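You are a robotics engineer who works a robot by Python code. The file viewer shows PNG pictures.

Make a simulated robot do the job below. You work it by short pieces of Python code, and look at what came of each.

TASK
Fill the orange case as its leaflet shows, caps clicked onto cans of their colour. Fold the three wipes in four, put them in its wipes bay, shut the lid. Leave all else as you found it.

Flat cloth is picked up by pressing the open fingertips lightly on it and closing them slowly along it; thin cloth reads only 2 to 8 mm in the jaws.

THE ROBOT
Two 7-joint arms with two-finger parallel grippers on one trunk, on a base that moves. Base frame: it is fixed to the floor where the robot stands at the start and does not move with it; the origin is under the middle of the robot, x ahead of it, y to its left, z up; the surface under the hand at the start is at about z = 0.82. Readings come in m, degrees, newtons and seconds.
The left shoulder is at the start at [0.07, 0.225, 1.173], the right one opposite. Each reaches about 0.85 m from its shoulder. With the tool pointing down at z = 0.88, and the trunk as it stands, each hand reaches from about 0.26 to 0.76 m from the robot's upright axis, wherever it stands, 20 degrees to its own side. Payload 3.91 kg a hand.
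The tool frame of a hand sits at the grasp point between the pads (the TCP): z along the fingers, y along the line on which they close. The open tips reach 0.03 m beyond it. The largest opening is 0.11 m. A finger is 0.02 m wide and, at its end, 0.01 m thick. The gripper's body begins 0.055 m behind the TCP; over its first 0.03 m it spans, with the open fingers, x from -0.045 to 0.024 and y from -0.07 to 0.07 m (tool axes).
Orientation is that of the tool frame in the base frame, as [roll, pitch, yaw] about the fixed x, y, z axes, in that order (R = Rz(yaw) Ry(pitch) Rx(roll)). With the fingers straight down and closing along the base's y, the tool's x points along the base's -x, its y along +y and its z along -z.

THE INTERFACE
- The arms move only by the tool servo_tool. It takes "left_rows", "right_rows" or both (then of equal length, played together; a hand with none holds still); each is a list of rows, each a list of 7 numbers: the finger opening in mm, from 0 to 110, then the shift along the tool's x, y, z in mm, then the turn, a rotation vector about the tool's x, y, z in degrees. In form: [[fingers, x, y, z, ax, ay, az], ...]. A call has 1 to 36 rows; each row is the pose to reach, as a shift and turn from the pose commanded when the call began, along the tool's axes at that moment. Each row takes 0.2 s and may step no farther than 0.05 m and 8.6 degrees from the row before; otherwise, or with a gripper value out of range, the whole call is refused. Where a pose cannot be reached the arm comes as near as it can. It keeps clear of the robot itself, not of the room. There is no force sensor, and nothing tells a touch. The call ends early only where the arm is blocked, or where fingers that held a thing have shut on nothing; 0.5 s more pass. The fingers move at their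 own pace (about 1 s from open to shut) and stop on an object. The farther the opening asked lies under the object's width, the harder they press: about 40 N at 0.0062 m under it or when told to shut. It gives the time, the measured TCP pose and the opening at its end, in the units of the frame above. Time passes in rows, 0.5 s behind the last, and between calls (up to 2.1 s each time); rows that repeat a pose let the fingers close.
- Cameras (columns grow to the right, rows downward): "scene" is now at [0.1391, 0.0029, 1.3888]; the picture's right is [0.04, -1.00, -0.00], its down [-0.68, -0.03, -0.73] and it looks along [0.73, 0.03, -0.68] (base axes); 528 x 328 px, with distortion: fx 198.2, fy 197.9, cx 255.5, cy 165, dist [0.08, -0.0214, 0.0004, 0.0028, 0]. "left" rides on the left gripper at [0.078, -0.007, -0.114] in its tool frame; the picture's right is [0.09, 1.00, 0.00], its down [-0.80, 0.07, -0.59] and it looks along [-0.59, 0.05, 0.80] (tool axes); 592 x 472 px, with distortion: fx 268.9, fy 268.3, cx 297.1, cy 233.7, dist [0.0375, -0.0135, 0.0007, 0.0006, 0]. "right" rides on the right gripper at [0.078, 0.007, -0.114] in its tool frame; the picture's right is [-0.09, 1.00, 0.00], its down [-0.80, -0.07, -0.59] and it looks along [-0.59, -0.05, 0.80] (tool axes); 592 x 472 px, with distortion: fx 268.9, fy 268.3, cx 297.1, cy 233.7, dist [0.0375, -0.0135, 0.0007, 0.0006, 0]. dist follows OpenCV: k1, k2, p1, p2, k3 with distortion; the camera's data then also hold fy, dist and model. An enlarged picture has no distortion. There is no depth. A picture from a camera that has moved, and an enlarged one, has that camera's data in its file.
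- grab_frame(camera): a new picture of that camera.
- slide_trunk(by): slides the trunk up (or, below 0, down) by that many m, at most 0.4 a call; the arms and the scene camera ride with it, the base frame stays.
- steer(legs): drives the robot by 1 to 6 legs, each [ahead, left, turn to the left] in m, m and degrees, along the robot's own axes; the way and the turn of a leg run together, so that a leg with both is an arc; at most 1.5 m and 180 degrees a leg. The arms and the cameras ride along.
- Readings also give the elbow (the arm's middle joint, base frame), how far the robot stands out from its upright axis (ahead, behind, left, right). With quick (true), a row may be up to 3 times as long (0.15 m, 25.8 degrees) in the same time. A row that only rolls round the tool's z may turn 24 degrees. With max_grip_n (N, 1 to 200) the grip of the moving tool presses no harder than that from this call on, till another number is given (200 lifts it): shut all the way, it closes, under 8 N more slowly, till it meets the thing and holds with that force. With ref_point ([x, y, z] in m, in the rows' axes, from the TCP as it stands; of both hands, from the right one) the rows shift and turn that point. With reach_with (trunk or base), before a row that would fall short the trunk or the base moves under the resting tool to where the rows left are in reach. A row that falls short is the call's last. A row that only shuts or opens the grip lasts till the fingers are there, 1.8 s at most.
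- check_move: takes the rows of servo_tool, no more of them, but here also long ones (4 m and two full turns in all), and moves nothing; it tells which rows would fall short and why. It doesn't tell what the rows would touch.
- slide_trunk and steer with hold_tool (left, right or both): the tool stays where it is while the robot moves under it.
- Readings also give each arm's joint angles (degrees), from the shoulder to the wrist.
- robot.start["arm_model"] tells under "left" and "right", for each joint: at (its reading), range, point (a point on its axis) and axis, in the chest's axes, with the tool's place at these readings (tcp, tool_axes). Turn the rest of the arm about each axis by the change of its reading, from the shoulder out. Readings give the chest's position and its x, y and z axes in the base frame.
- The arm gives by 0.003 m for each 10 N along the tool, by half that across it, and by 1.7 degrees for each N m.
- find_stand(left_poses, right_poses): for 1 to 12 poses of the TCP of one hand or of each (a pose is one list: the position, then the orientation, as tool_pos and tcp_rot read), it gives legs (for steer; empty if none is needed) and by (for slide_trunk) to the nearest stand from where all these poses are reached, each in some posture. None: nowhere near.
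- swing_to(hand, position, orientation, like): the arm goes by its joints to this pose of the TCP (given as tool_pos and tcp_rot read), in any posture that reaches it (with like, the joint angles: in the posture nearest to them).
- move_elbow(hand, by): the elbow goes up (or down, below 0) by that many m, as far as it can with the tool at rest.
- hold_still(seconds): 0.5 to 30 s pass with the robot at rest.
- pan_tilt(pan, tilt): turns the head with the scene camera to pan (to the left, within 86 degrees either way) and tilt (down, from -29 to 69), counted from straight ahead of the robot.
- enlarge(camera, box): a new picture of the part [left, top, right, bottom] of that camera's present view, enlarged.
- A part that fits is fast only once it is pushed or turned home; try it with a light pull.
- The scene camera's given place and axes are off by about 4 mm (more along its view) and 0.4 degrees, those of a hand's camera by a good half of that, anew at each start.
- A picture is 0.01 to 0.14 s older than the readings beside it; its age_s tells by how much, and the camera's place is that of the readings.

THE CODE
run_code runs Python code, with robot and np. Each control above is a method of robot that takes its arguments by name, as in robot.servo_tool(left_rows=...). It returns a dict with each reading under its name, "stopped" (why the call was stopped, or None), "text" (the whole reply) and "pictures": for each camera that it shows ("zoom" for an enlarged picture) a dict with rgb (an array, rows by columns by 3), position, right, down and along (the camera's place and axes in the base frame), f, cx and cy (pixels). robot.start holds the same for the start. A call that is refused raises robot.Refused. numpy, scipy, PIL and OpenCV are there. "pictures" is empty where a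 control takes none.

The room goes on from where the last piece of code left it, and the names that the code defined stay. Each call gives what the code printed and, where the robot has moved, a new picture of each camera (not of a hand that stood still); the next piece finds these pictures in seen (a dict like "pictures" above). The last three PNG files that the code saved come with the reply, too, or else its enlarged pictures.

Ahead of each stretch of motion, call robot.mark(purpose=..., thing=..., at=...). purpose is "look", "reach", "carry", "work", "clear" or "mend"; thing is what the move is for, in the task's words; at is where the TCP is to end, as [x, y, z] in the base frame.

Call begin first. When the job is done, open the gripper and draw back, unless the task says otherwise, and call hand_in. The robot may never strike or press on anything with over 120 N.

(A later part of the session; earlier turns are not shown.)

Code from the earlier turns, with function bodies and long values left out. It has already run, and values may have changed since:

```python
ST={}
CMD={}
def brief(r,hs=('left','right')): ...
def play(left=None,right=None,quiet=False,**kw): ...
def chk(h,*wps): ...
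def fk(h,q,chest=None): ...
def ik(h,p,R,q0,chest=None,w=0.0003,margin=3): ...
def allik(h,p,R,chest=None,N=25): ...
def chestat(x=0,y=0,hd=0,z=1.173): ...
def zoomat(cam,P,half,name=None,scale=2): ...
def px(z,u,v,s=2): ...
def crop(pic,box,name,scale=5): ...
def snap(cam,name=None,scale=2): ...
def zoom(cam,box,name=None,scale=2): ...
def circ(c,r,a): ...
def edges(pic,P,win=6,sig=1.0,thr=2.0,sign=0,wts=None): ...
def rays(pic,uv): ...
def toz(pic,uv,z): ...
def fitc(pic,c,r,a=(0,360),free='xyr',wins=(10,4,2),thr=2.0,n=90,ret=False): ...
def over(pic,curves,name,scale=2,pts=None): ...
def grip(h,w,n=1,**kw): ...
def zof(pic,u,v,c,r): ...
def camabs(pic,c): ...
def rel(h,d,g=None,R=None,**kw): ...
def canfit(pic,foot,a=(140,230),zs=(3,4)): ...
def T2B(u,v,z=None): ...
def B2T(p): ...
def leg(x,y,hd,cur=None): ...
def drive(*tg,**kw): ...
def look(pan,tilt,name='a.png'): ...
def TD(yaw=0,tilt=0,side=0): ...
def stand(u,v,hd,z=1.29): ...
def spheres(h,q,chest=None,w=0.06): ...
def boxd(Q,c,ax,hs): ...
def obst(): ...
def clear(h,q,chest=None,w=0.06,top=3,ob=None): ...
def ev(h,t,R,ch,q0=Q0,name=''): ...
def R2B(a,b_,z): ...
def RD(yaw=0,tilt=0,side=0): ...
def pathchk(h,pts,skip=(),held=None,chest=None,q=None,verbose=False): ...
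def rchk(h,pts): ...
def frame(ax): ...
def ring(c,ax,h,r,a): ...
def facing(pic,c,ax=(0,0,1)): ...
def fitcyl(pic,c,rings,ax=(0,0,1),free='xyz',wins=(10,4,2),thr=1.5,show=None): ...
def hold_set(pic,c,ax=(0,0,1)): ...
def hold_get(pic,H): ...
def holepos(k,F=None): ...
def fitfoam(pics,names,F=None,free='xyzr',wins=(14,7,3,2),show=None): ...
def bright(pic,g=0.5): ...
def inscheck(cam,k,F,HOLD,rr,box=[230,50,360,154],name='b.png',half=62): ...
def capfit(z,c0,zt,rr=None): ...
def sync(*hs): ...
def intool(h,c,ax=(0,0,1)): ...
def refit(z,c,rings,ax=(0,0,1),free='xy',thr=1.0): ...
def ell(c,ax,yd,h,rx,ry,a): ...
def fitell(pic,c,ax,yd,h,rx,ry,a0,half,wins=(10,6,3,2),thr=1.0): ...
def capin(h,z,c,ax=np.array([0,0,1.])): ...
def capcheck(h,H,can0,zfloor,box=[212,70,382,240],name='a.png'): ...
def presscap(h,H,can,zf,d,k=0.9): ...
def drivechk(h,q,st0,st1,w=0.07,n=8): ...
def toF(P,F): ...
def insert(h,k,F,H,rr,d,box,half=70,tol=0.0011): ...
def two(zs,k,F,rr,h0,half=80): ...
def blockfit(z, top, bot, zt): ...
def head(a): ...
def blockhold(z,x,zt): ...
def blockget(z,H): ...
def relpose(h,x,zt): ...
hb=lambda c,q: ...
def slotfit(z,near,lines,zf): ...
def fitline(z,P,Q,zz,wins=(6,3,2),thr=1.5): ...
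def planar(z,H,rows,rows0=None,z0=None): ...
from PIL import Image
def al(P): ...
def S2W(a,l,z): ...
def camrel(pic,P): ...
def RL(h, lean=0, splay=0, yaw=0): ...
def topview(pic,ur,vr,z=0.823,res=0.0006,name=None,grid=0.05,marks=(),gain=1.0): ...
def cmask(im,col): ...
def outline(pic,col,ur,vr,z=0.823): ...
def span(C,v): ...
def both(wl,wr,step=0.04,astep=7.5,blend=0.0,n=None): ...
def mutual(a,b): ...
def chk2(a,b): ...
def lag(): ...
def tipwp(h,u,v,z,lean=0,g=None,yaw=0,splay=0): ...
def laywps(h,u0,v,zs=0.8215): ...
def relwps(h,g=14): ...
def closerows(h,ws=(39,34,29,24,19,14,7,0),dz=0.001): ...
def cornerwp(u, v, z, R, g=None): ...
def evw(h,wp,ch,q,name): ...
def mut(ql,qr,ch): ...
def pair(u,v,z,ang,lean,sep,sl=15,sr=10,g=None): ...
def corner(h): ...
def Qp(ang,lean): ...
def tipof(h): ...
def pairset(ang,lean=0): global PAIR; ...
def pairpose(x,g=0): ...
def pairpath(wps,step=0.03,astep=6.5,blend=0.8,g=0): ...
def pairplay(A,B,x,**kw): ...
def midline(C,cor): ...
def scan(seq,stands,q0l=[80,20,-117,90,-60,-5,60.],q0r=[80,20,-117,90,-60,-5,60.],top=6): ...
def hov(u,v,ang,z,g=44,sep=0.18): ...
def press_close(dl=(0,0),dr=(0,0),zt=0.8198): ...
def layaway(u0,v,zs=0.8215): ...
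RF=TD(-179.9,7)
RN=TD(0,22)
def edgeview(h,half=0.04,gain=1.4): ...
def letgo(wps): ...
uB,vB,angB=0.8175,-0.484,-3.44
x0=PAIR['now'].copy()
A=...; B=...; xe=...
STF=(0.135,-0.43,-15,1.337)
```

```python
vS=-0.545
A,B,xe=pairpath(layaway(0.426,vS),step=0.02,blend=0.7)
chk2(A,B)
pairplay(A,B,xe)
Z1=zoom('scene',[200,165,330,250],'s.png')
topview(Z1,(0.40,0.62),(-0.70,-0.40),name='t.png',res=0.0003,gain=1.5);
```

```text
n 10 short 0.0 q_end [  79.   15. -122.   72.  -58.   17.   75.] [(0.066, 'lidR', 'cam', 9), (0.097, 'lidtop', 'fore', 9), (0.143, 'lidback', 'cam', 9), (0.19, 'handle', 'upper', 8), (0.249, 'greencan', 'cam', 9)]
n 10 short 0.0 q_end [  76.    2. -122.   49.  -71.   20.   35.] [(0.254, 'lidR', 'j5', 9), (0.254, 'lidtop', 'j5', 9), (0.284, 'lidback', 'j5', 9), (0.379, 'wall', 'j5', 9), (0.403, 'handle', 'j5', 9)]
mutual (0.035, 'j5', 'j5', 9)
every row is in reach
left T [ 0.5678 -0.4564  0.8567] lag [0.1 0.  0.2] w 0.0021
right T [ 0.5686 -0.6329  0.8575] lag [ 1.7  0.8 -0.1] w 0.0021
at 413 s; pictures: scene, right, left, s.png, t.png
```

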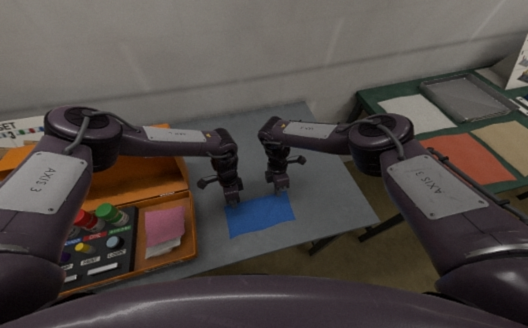

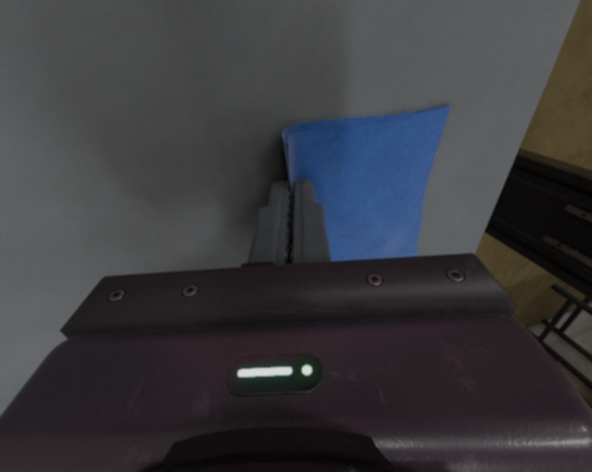

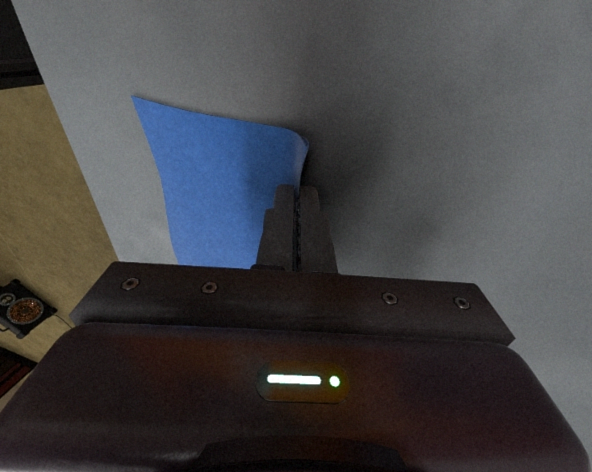

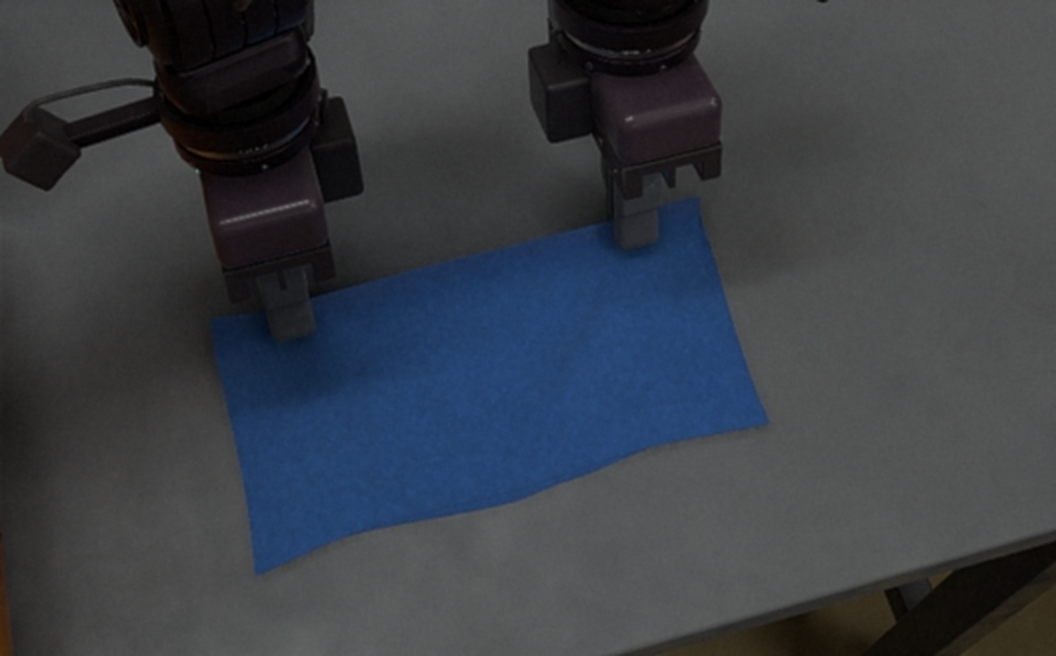

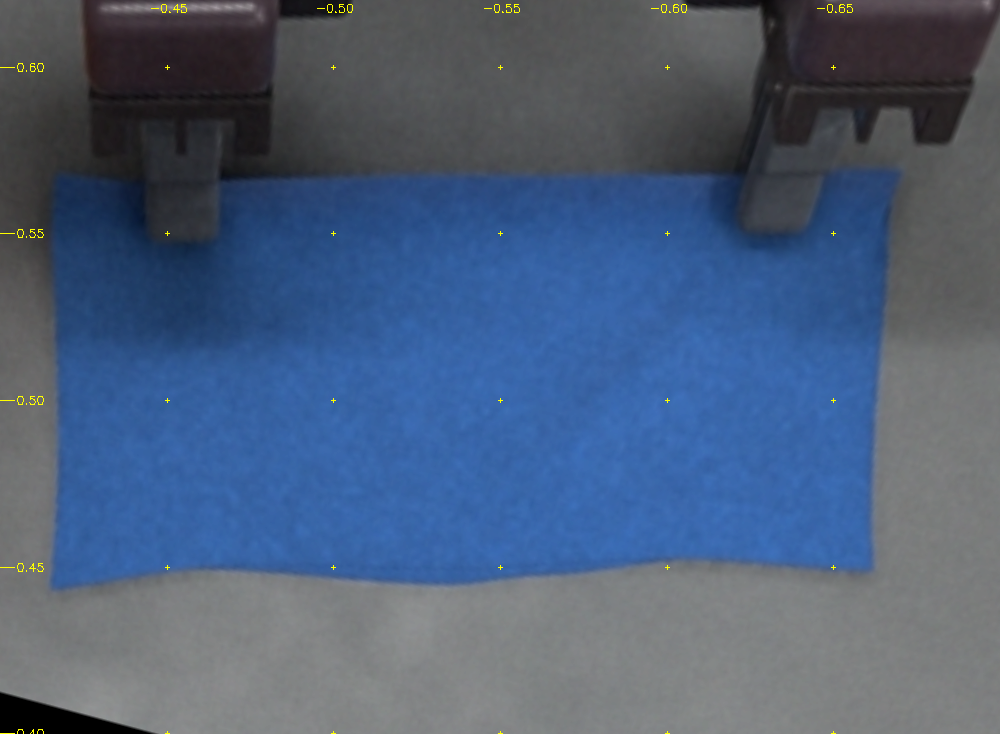

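```python
robot.mark(purpose='clear',thing='blue wipe',at=list(T2B(0.59,-0.457,0.89)))
play(left=[(*CMD['left'],14)],right=[(*CMD['right'],14)],quiet=True)
x0=PAIR['now'].copy()
w1=pairpose((x0[0]+0.02,x0[1],x0[2]+0.005,0,-16),14);w2=pairpose((x0[0]+0.028,x0[1],x0[2]+0.035,0,-8),22)
a,b=both([w1[0],w2[0]],[w1[1],w2[1]],step=0.015,blend=0.5)
play(left=a,right=b,quiet=True)
Z1=zoom('scene',[200,165,330,250],None)
topview(Z1,(0.40,0.62),(-0.70,-0.40),name='t.png',res=0.0003,gain=1.5)
uf,vf,un,vn=0.5745,-0.5465,0.4485,-0.5418
m1=pair(0.546,-0.545,0.87,-35,-3,0.165,3,8,30);m2=pair(0.516,-0.545,0.865,-72,0,0.125,6,17,38)
a,b=both([m1[0],m2[0],cornerwp(uf,vf,0.85,RF,40),cornerwp(uf,vf,0.84,RF,40)],[m1[1],m2[1],cornerwp(un,vn,0.845,RN,40),cornerwp(un,vn,0.832,RN,40)],blend=0.7,astep=8)
chk2(a,b)
```

```text
n 14 short 0.0 q_end [  89.   -4. -136.   72.  -44.   19.    7.] [(0.065, 'lidR', 'cam', 2), (0.098, 'lidtop', 'cam', 2), (0.127, 'lidback', 'cam', 4), (0.197, 'handle', 'upper', 0), (0.257, 'greencan', 'cam', 0)]
n 14 short 0.0 q_end [  56.   29. -105.  110.  -51.  -57.  139.] [(0.266, 'lidR', 'body', 13), (0.281, 'lidtop', 'j5', 0), (0.303, 'lidback', 'body', 0), (0.386, 'loupe', 'body', 13), (0.399, 'blockR', 'body', 13)]
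mutual (0.056, 'j5', 'j5', 0)
every row is in reach
at 416 s; pictures: scene, right, left, t.png
```

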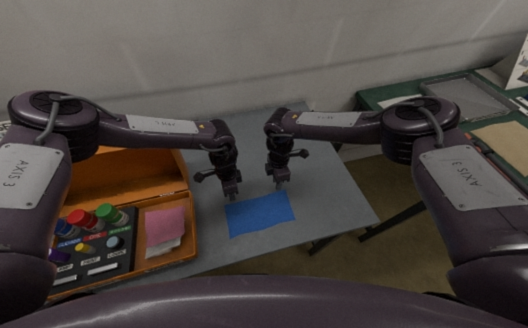

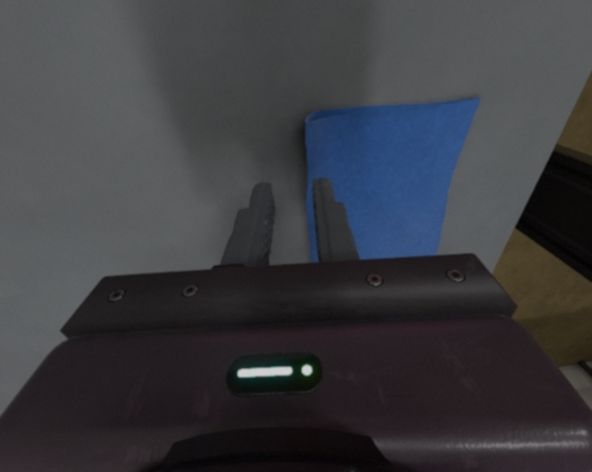

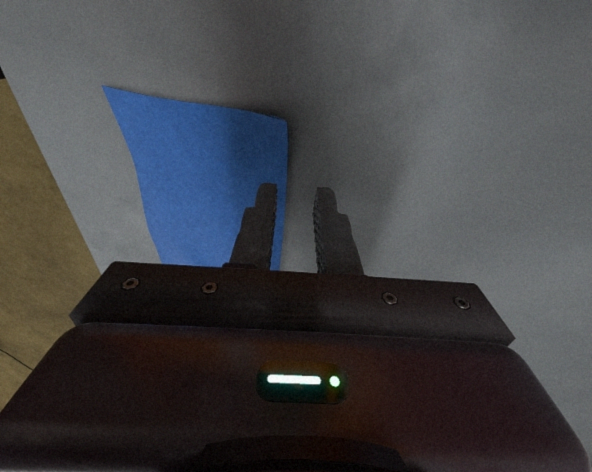

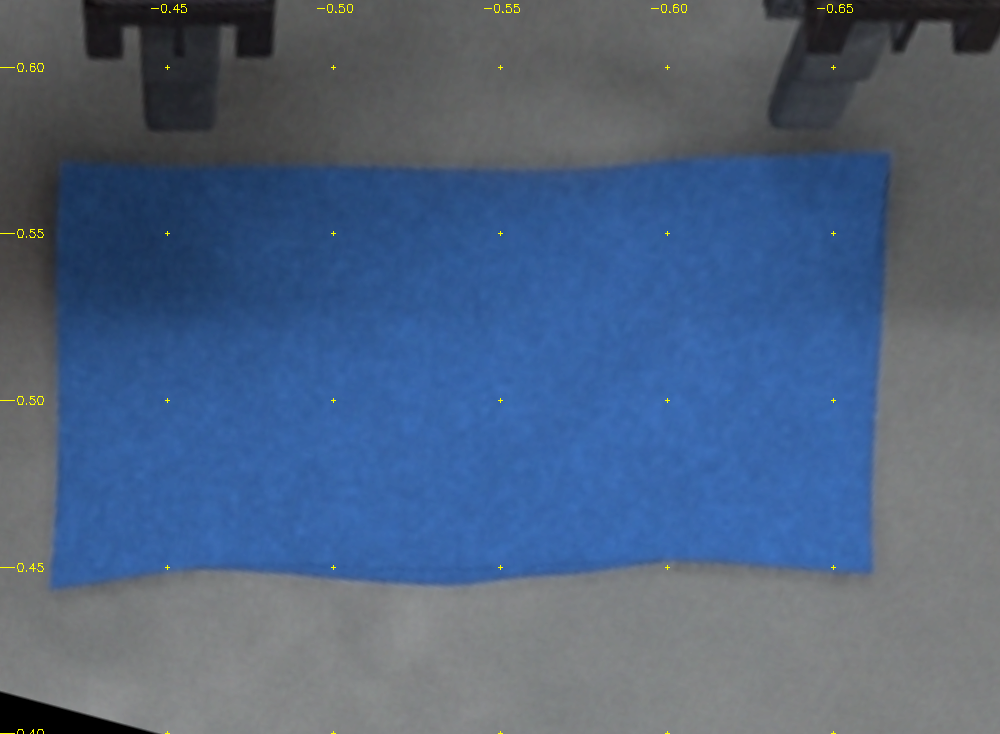

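```python
robot.mark(purpose='reach',thing='halved blue wipe, both ends of its middle line',at=list(T2B(0.568,-0.5465,0.852)))
play(left=a,right=b,quiet=True);lag()
print(corner('left'),corner('right'))
pl=edgeview('left',gain=1.6);pr=edgeview('right',gain=1.8)
topview(pr,(0.40,0.62),(-0.70,-0.40),name='t.png',res=0.0003,gain=1.5,marks=[corner('right')[:2]]);
```

```text
left T [ 0.5684 -0.5473  0.8709] lag [ 0.3 -0.7 -0.1] w 0.04
right T [ 0.4475 -0.5414  0.8632] lag [ 1.   0.5 -0.4] w 0.04
[ 0.5748 -0.5472  0.8399] [ 0.4496 -0.5415  0.8316]
left slope 0.6293474543663923 parallax 0.010652961259730077
right slope -1.0758346577774394 parallax -0.009297436037250393
at 420 s; pictures: scene, right, left, left_t.png, right_t.png, t.png
```

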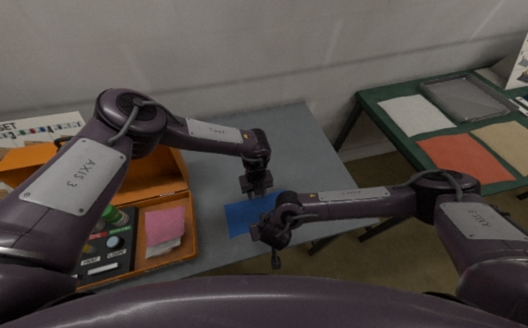

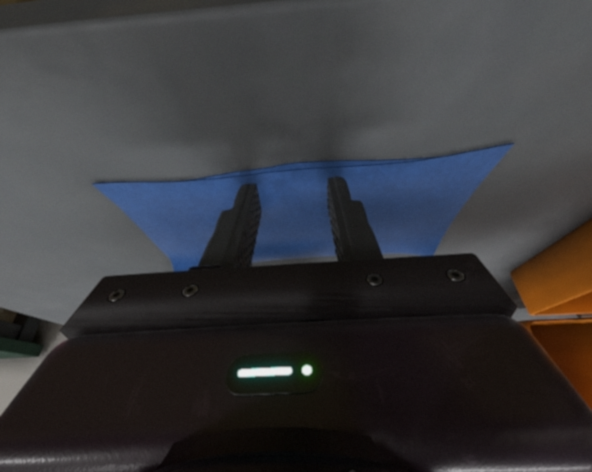

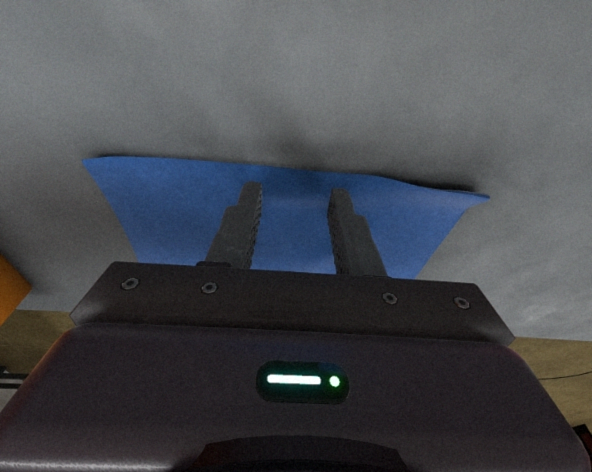

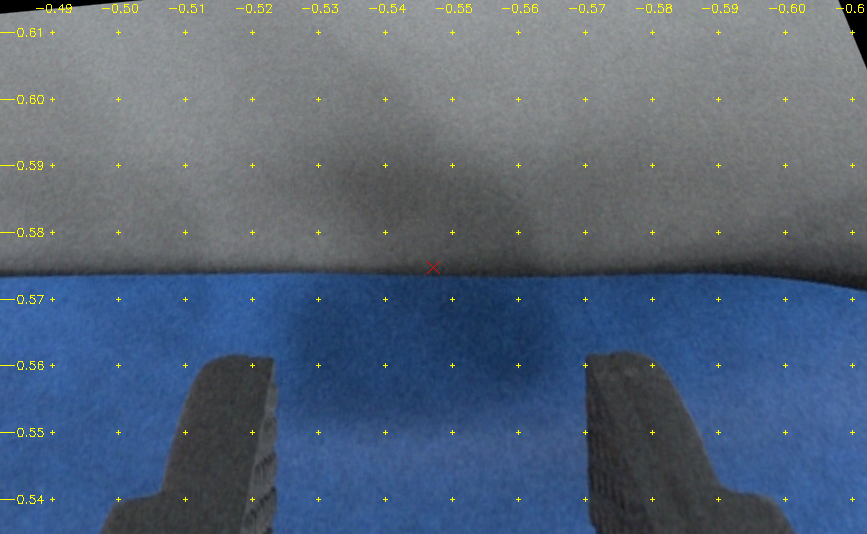

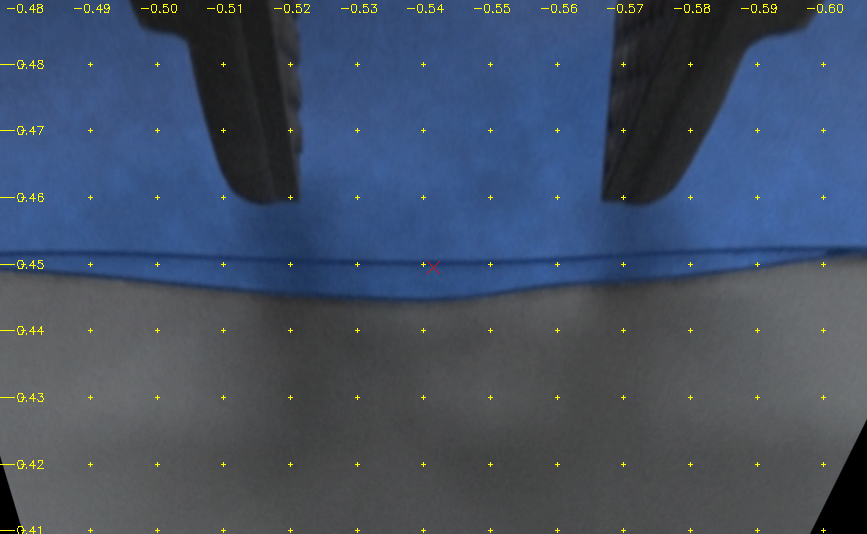

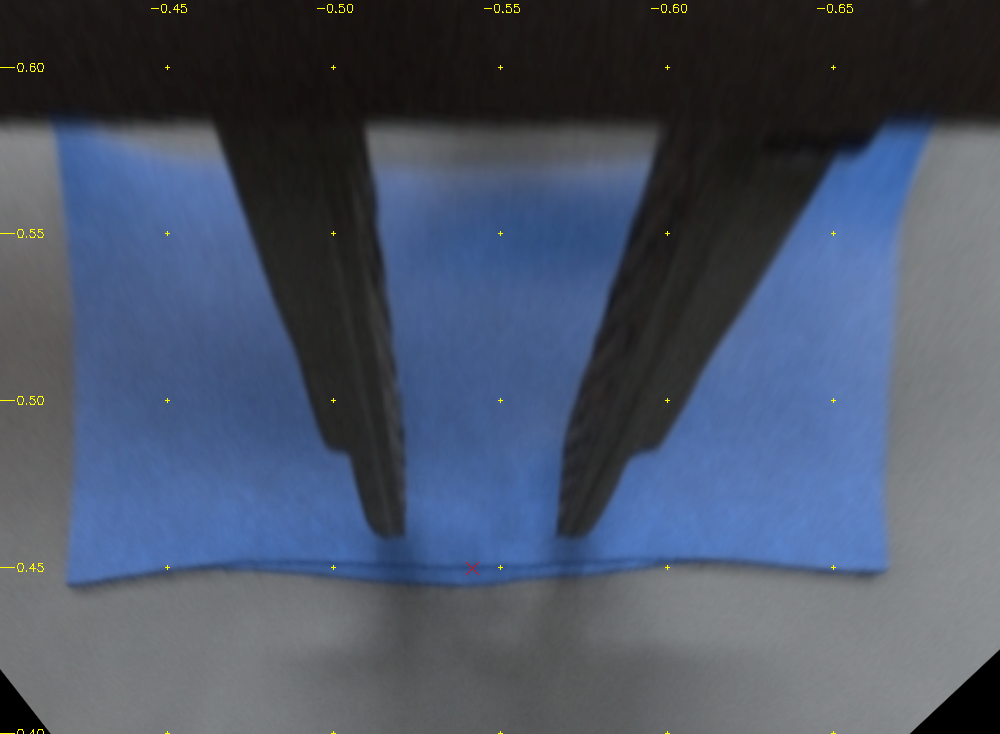

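```python
uf,un=0.5752,0.4465;RN2=TD(1.8,22)
a,b=both([cornerwp(uf,vf+0.001,0.828,RF,40),cornerwp(uf,vf+0.001,0.8199,RF,40)],[cornerwp(un,vn,0.825,RN2,40),cornerwp(un,vn,0.8193,RN2,40)],n=4)
play(left=a,right=b,quiet=True);lag()
print(corner('left'),corner('right'))
def zb(cam,box,name,g=1.6):
    z=zoom(cam,box,None);Image.fromarray(np.clip(z['rgb']*g,0,255).astype(np.uint8)).resize((888,708),Image.BICUBIC).save(name);return z
zb('left',[210,120,390,264],'l.png');zb('right',[210,120,390,264],'r.png');
```

```text
left T [ 0.5691 -0.5464  0.8524] lag [ 0.3 -0.9  1.5] w 0.04
right T [ 0.4461 -0.5414  0.852 ] lag [1.5 0.6 1.1] w 0.04
[ 0.5755 -0.5463  0.8214] [ 0.4482 -0.5414  0.8204]
at 422 s; pictures: scene, right, left, l.png, r.png
```

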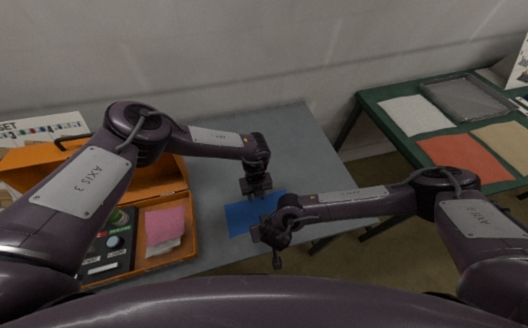

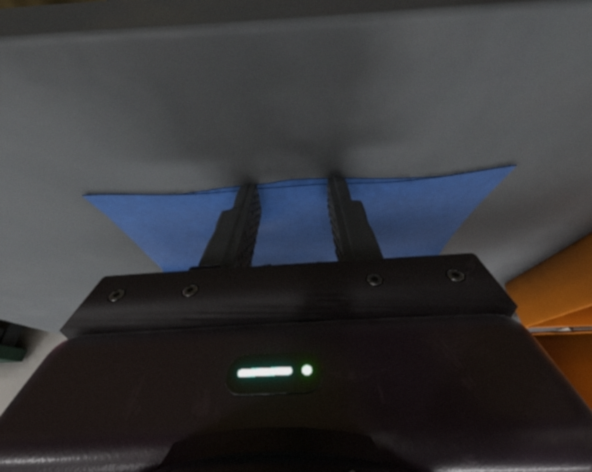

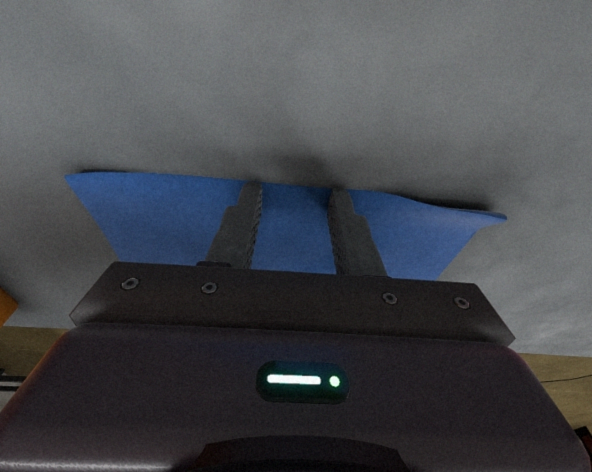

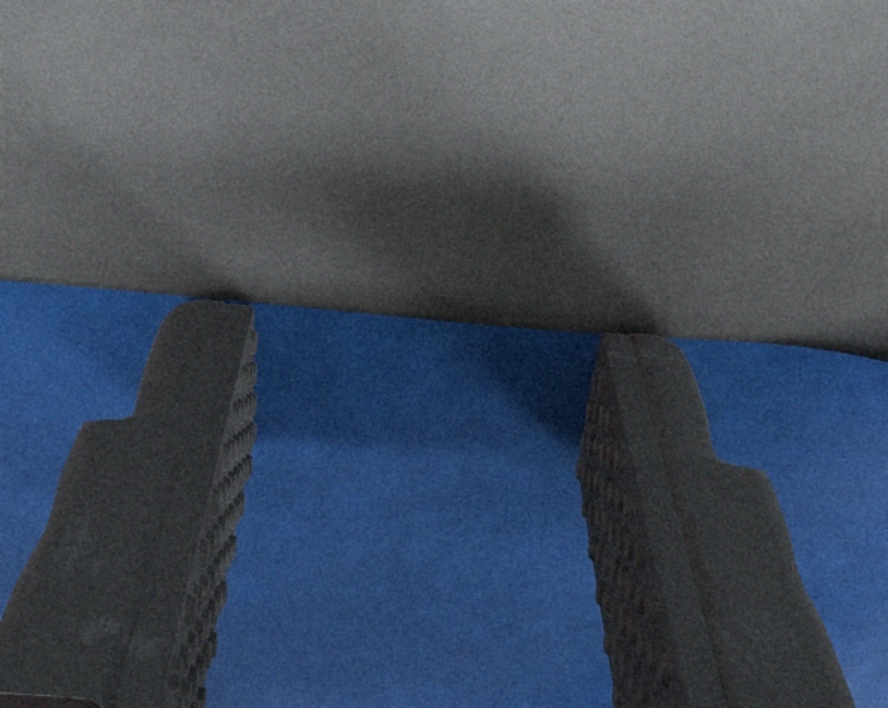

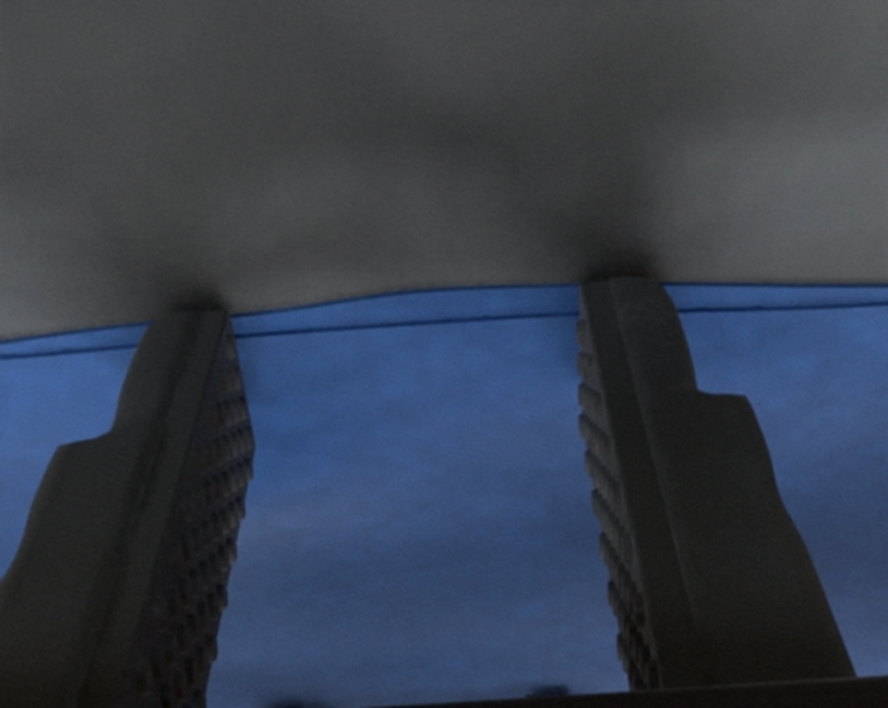

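```python
robot.mark(purpose='work',thing='pinch both layers of the blue wipe across its middle',at=list(CMD['left'][0]))
ws=(34,28,21)
play(left=closerows('left',ws,0.0005),right=closerows('right',ws,0.0005),quiet=True,max_grip_n=20);lag()
zb('left',[210,120,390,264],'l.png');zb('right',[210,120,390,264],'r.png');
```

```text
left T [ 0.5694 -0.5455  0.8523] lag [0.5 0.1 1.9] w 0.0198
right T [ 0.4462 -0.5409  0.8519] lag [1.5 1.1 1.5] w 0.0193
at 423 s; pictures: scene, right, left, l.png, r.png
```

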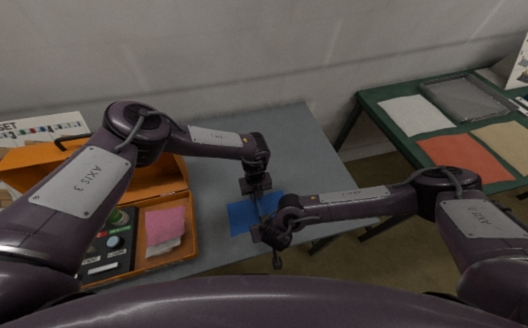

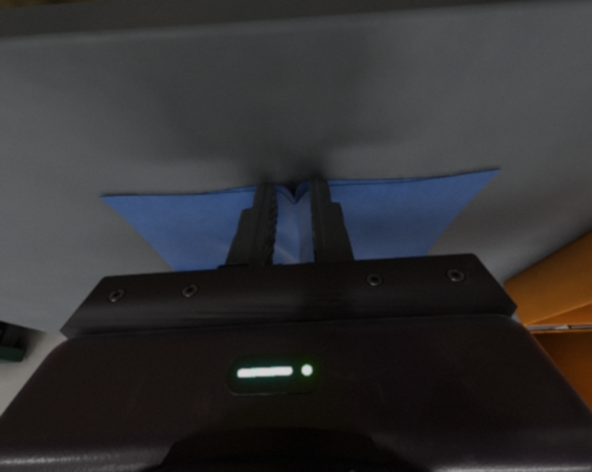

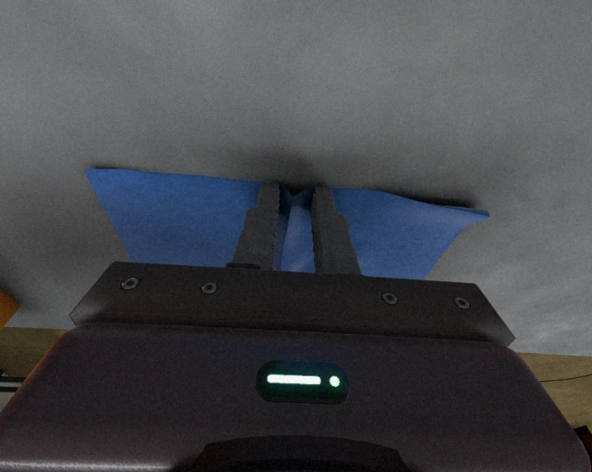

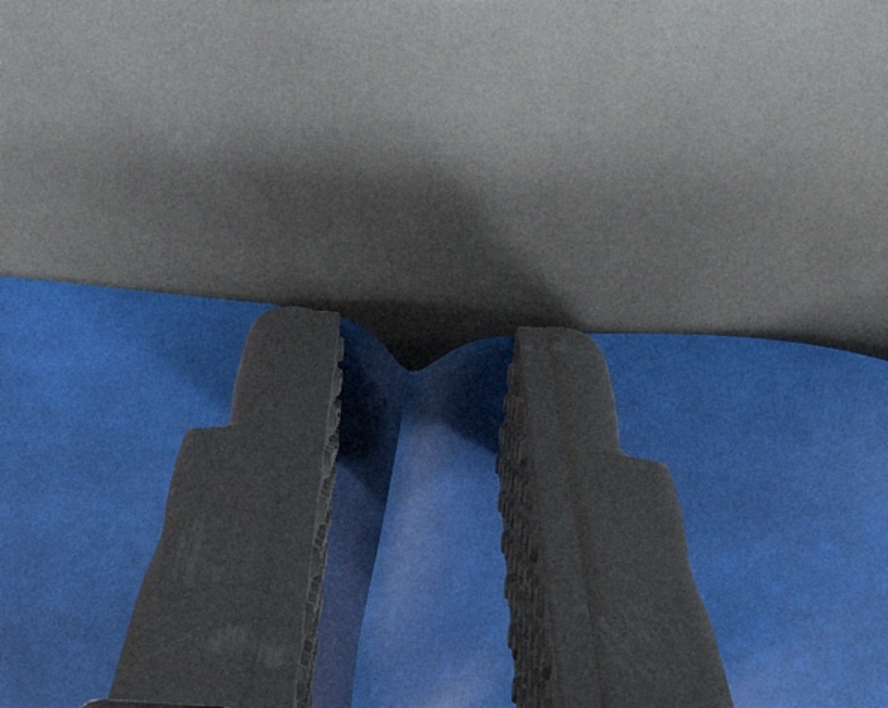

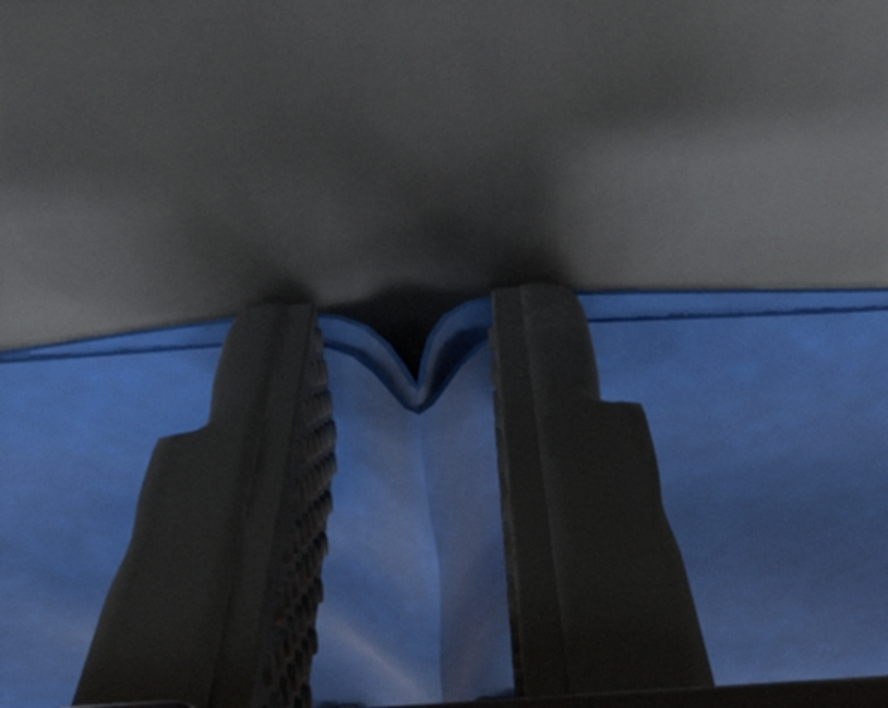

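```python
ws=(14,7,0)
play(left=closerows('left',ws,0.0003),right=closerows('right',ws,0.0003),quiet=True,max_grip_n=20);lag()
pairset(-90);x0=PAIR['now'].copy()
A,B,xe=pairpath([(x0[0],x0[1],0.89,-90,0),(x0[0],x0[1]+0.005,0.945,-85,0),(0.50,-0.50,0.992,-50,0),(0.495,-0.425,1.0,-9,3)],step=0.025)
chk2(A,B)
if min(ST['left_width'],ST['right_width'])>0.0025:
    robot.mark(purpose='work',thing='fold the blue wipe in four',at=list(T2B(0.50,-0.365,1.03)))
    pairplay(A,B,xe)
zoom('scene',[140,130,330,260],'s.png');
```

```text
left T [ 0.5694 -0.5462  0.8523] lag [ 0.6 -0.6  2.2] w 0.0028
right T [ 0.4461 -0.5409  0.8518] lag [1.4 1.1 1.7] w 0.0037
pair [  0.5105  -0.5435   0.8213 -90.       0.    ] {'left': array([ 0.002 ,  0.0548, -0.001 ]), 'right': array([-0.002 , -0.0548,  0.001 ])}
n 18 short 0.0 q_end [  97.   53. -110.  131.  -69.   -9.   82.] [(0.088, 'lidtop', 'cam', 11), (0.089, 'lidR', 'cam', 12), (0.165, 'lidback', 'cam', 10), (0.199, 'handle', 'cam', 14), (0.241, 'greencan', 'cam', 17)]
n 18 short 0.0 q_end [ 75.  29. -89. 116. -68. -11.  73.] [(0.232, 'lidR', 'body', 17), (0.232, 'lidtop', 'body', 17), (0.299, 'lidback', 'body', 17), (0.37, 'handle', 'body', 17), (0.387, 'loupe', 'body', 0)]
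mutual (0.064, 'body', 'body', 0)
every row is in reach
left T [ 0.5045 -0.3672  1.0287] lag [-0.2  0.2 -0.2] w 0.0028
right T [ 0.4826 -0.489   1.0277] lag [ 0.9  0.8 -1. ] w 0.0035
at 432 s; pictures: scene, right, left, s.png
```

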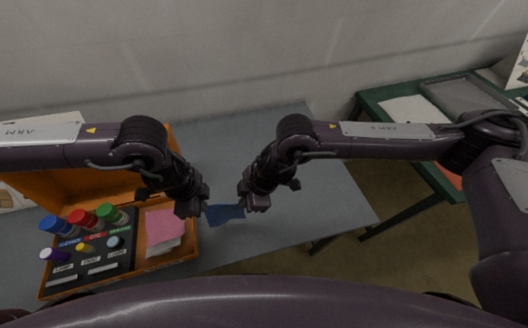

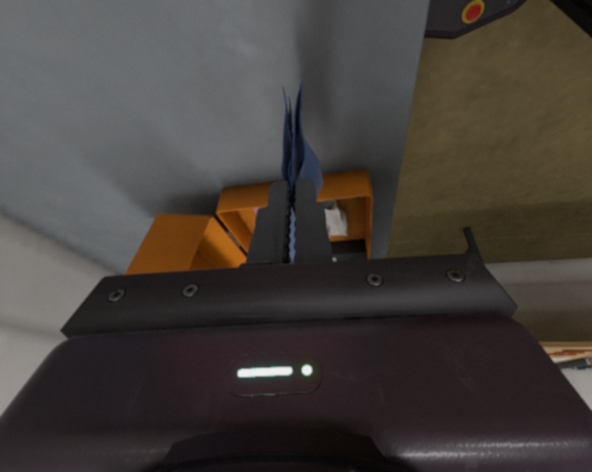

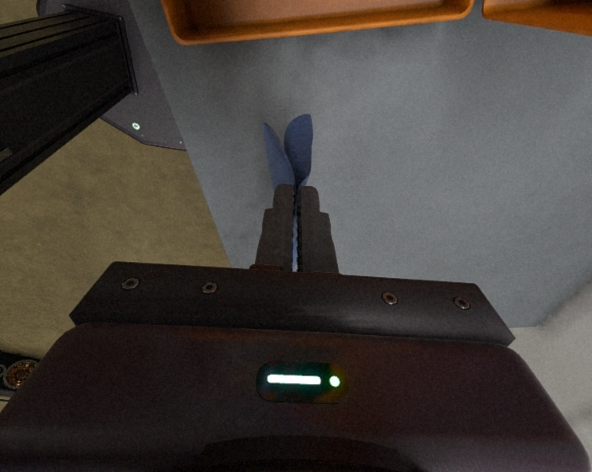

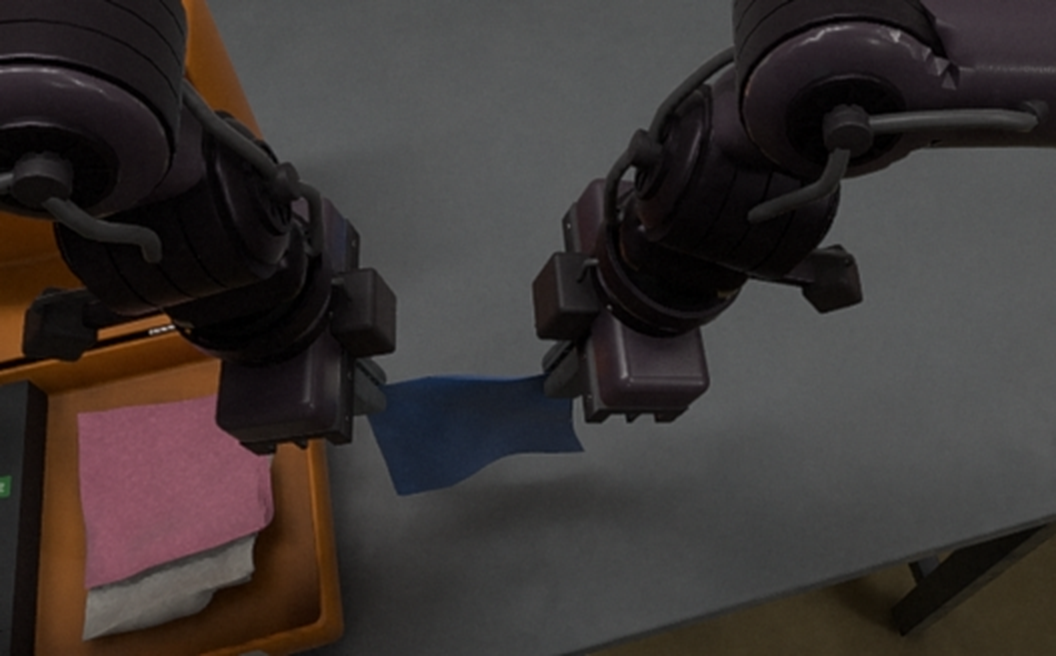

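```python
STB=(0.11,-0.275,-5,1.337)
for h in('left','right'): drivechk(h,ST[h+'_joint angles'],(0.1295,-0.4231,-15.1,1.337),STB,w=0.005)
robot.mark(purpose='carry',thing='folded blue wipe to the wipes bay',at=list(T2B(0.475,-0.15,0.89)))
hd0=ST['robot x, y, heading'][2]
drive(STB[:3]);sync('left','right');lag()
pairset(PAIR['now'][3]+ST['robot x, y, heading'][2]-hd0,3)
Zs=zoom('scene',[130,130,330,260],None)
topview(Zs,(0.39,0.70),(-0.34,-0.06),z=0.8655,name='s_t.png',res=0.0004,gain=1.3);
```

```text
[(0.131, 'lidR', 'body'), (0.131, 'lidtop', 'body'), (0.134, 'lidR', 'body'), (0.134, 'lidR', 'body')] ends [ 0.4607 -0.1528  1.0245]
[(0.159, 'lidR', 'body'), (0.16, 'lidR', 'body'), (0.161, 'lidR', 'body'), (0.161, 'lidtop', 'body')] ends [ 0.4604 -0.2763  1.0236]
legs [[-0.0452, 0.1426, 10.1]] took 2.3 at [ 0.1102 -0.2765] -4.7 stopped None
left T [ 0.467  -0.1541  1.0283] lag [0. 0. 0.] w 0.0028
right T [ 0.467  -0.2775  1.0279] lag [0. 0. 0.] w 0.0035
pair [ 0.4683 -0.2121  0.9993  1.4     3.    ] {'left': array([ 0.0016,  0.0542, -0.0008]), 'right': array([-0.0016, -0.0542,  0.0008])}
at 434 s; pictures: scene, right, left, s_t.png
```

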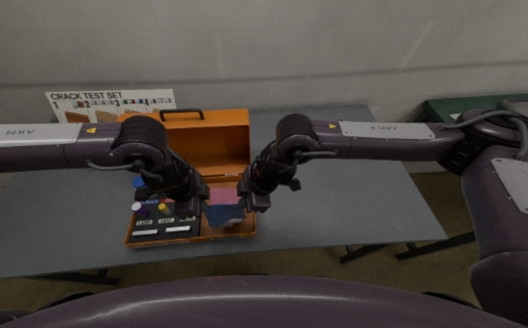

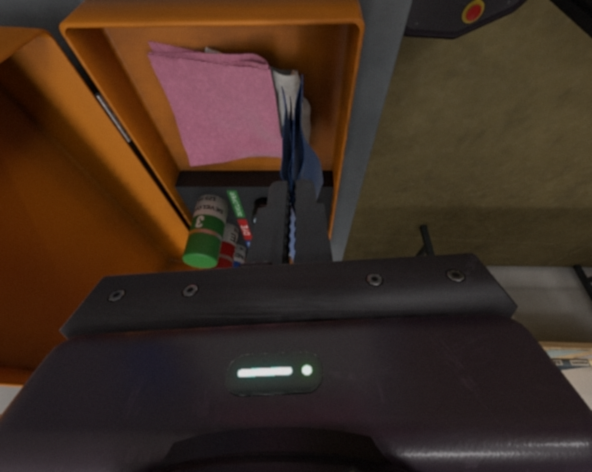

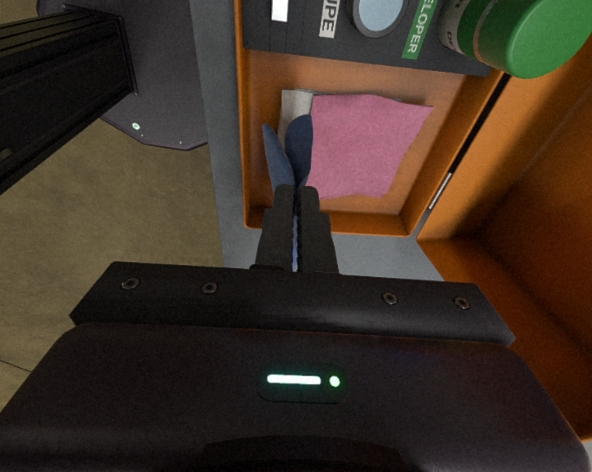

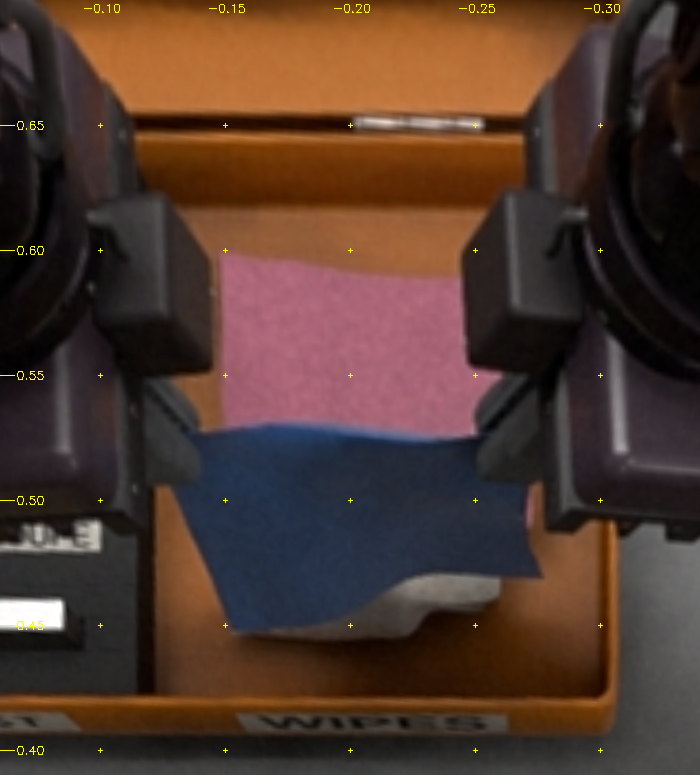

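```python
vb=-0.208
A,B,xe=pairpath([(0.57,vb,0.998,0,14),(0.622,vb,0.98,0,21),(0.633,vb,0.955,0,23)],step=0.028,blend=0.6)
chk2(A,B)
pairplay(A,B,xe)
zl=zb('left',[190,50,420,260],'l.png',1.3)
zr=zb('right',[170,30,410,260],'r.png',1.4)
```

```text
n 8 short 0.0 q_end [  90.   48. -113.  109.  -50.  -24.   58.] [(0.031, 'lidtop', 'body', 7), (0.047, 'greencan', 'finger', 7), (0.06, 'handle', 'body', 7), (0.105, 'redcan', 'cam', 7), (0.112, 'lidback', 'finger', 7)]
n 8 short 0.0 q_end [ 77.  24. -99.  94. -45. -20.  49.] [(0.023, 'lidR', 'body', 7), (0.033, 'lidtop', 'body', 6), (0.114, 'lidback', 'body', 7), (0.122, 'handle', 'body', 7), (0.159, 'greencan', 'finger', 7)]
mutual (0.063, 'body', 'body', 0)
every row is in reach
left T [ 0.6237 -0.1512  0.9829] lag [ 0.6 -1.2  0.6] w 0.0028
right T [ 0.6202 -0.2749  0.9806] lag [-0.2 -1.6 -0.3] w 0.0035
at 438 s; pictures: scene, right, left, l.png, r.png
```

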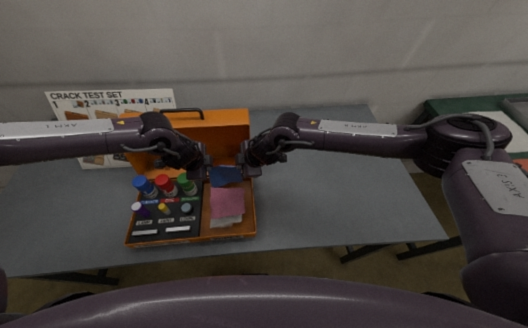

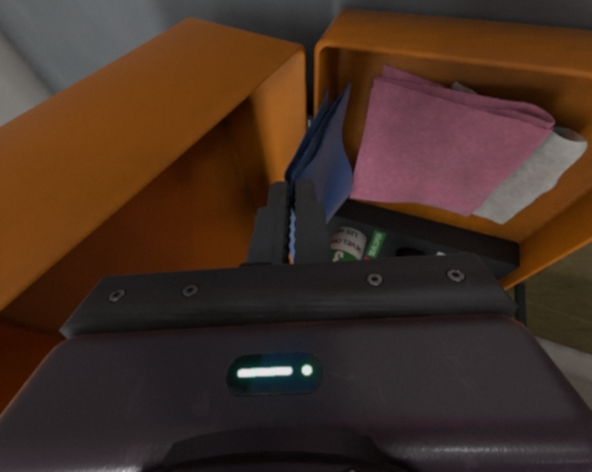

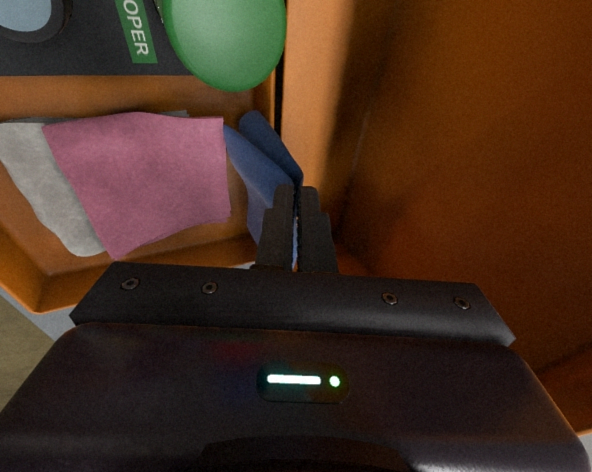

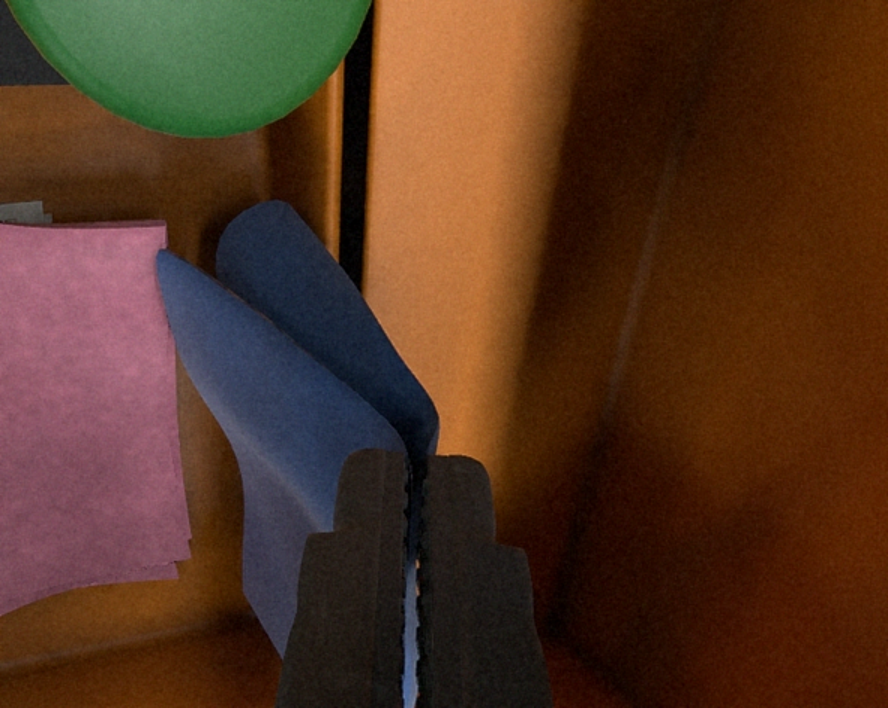

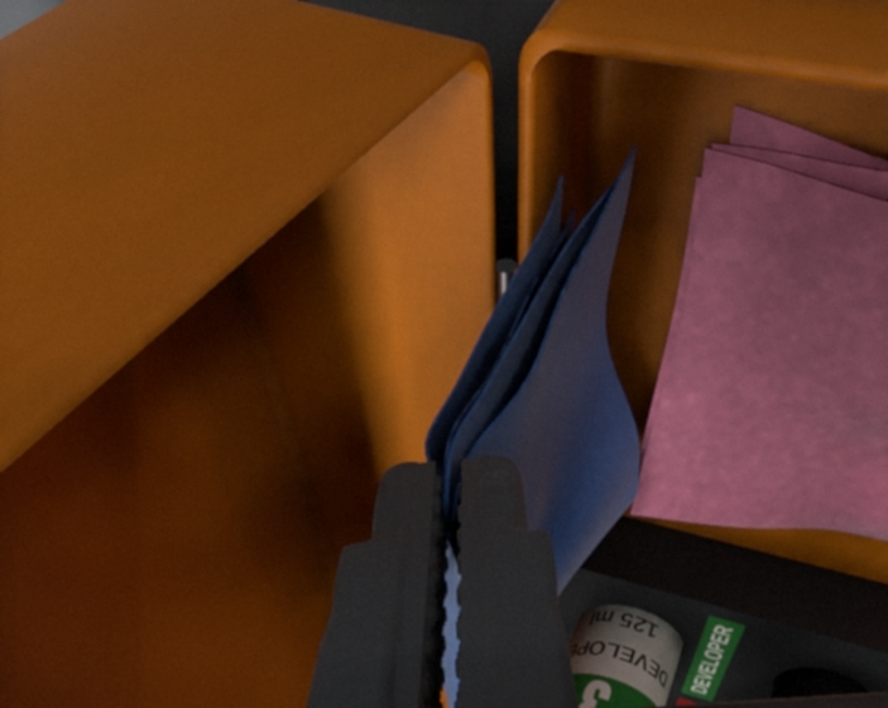

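```python
A,B,xe=pairpath([(0.62,vb,0.943,0,23),(0.603,vb,0.933,0,23),(0.572,vb,0.922,0,24),(0.545,vb,0.903,0,25)],step=0.018,blend=0.6)
chk2(A,B)
pairplay(A,B,xe)
zl=zb('left',[190,50,420,260],'l.png',1.3)
zr=zb('right',[170,30,410,260],'r.png',1.4)
```

```text
n 7 short 0.0 q_end [  83.   52. -120.  121.  -39.  -41.   56.] [(0.039, 'lidtop', 'body', 0), (0.044, 'greencan', 'finger', 2), (0.051, 'loupe', 'finger', 6), (0.068, 'handle', 'body', 0), (0.09, 'blockR', 'body', 6)]
n 7 short 0.0 q_end [  70.   28. -106.  106.  -35.  -35.   47.] [(0.028, 'lidR', 'body', 0), (0.042, 'lidtop', 'body', 0), (0.119, 'lidback', 'body', 0), (0.126, 'handle', 'body', 0), (0.158, 'greencan', 'finger', 2)]
mutual (0.063, 'body', 'body', 0)
every row is in reach
left T [ 0.5344 -0.1514  0.9299] lag [ 0.3 -1.4 -0. ] w 0.0028
right T [ 0.5327 -0.2748  0.9282] lag [ 1.2 -1.3 -0.2] w 0.0035
at 440 s; pictures: scene, right, left, l.png, r.png
```

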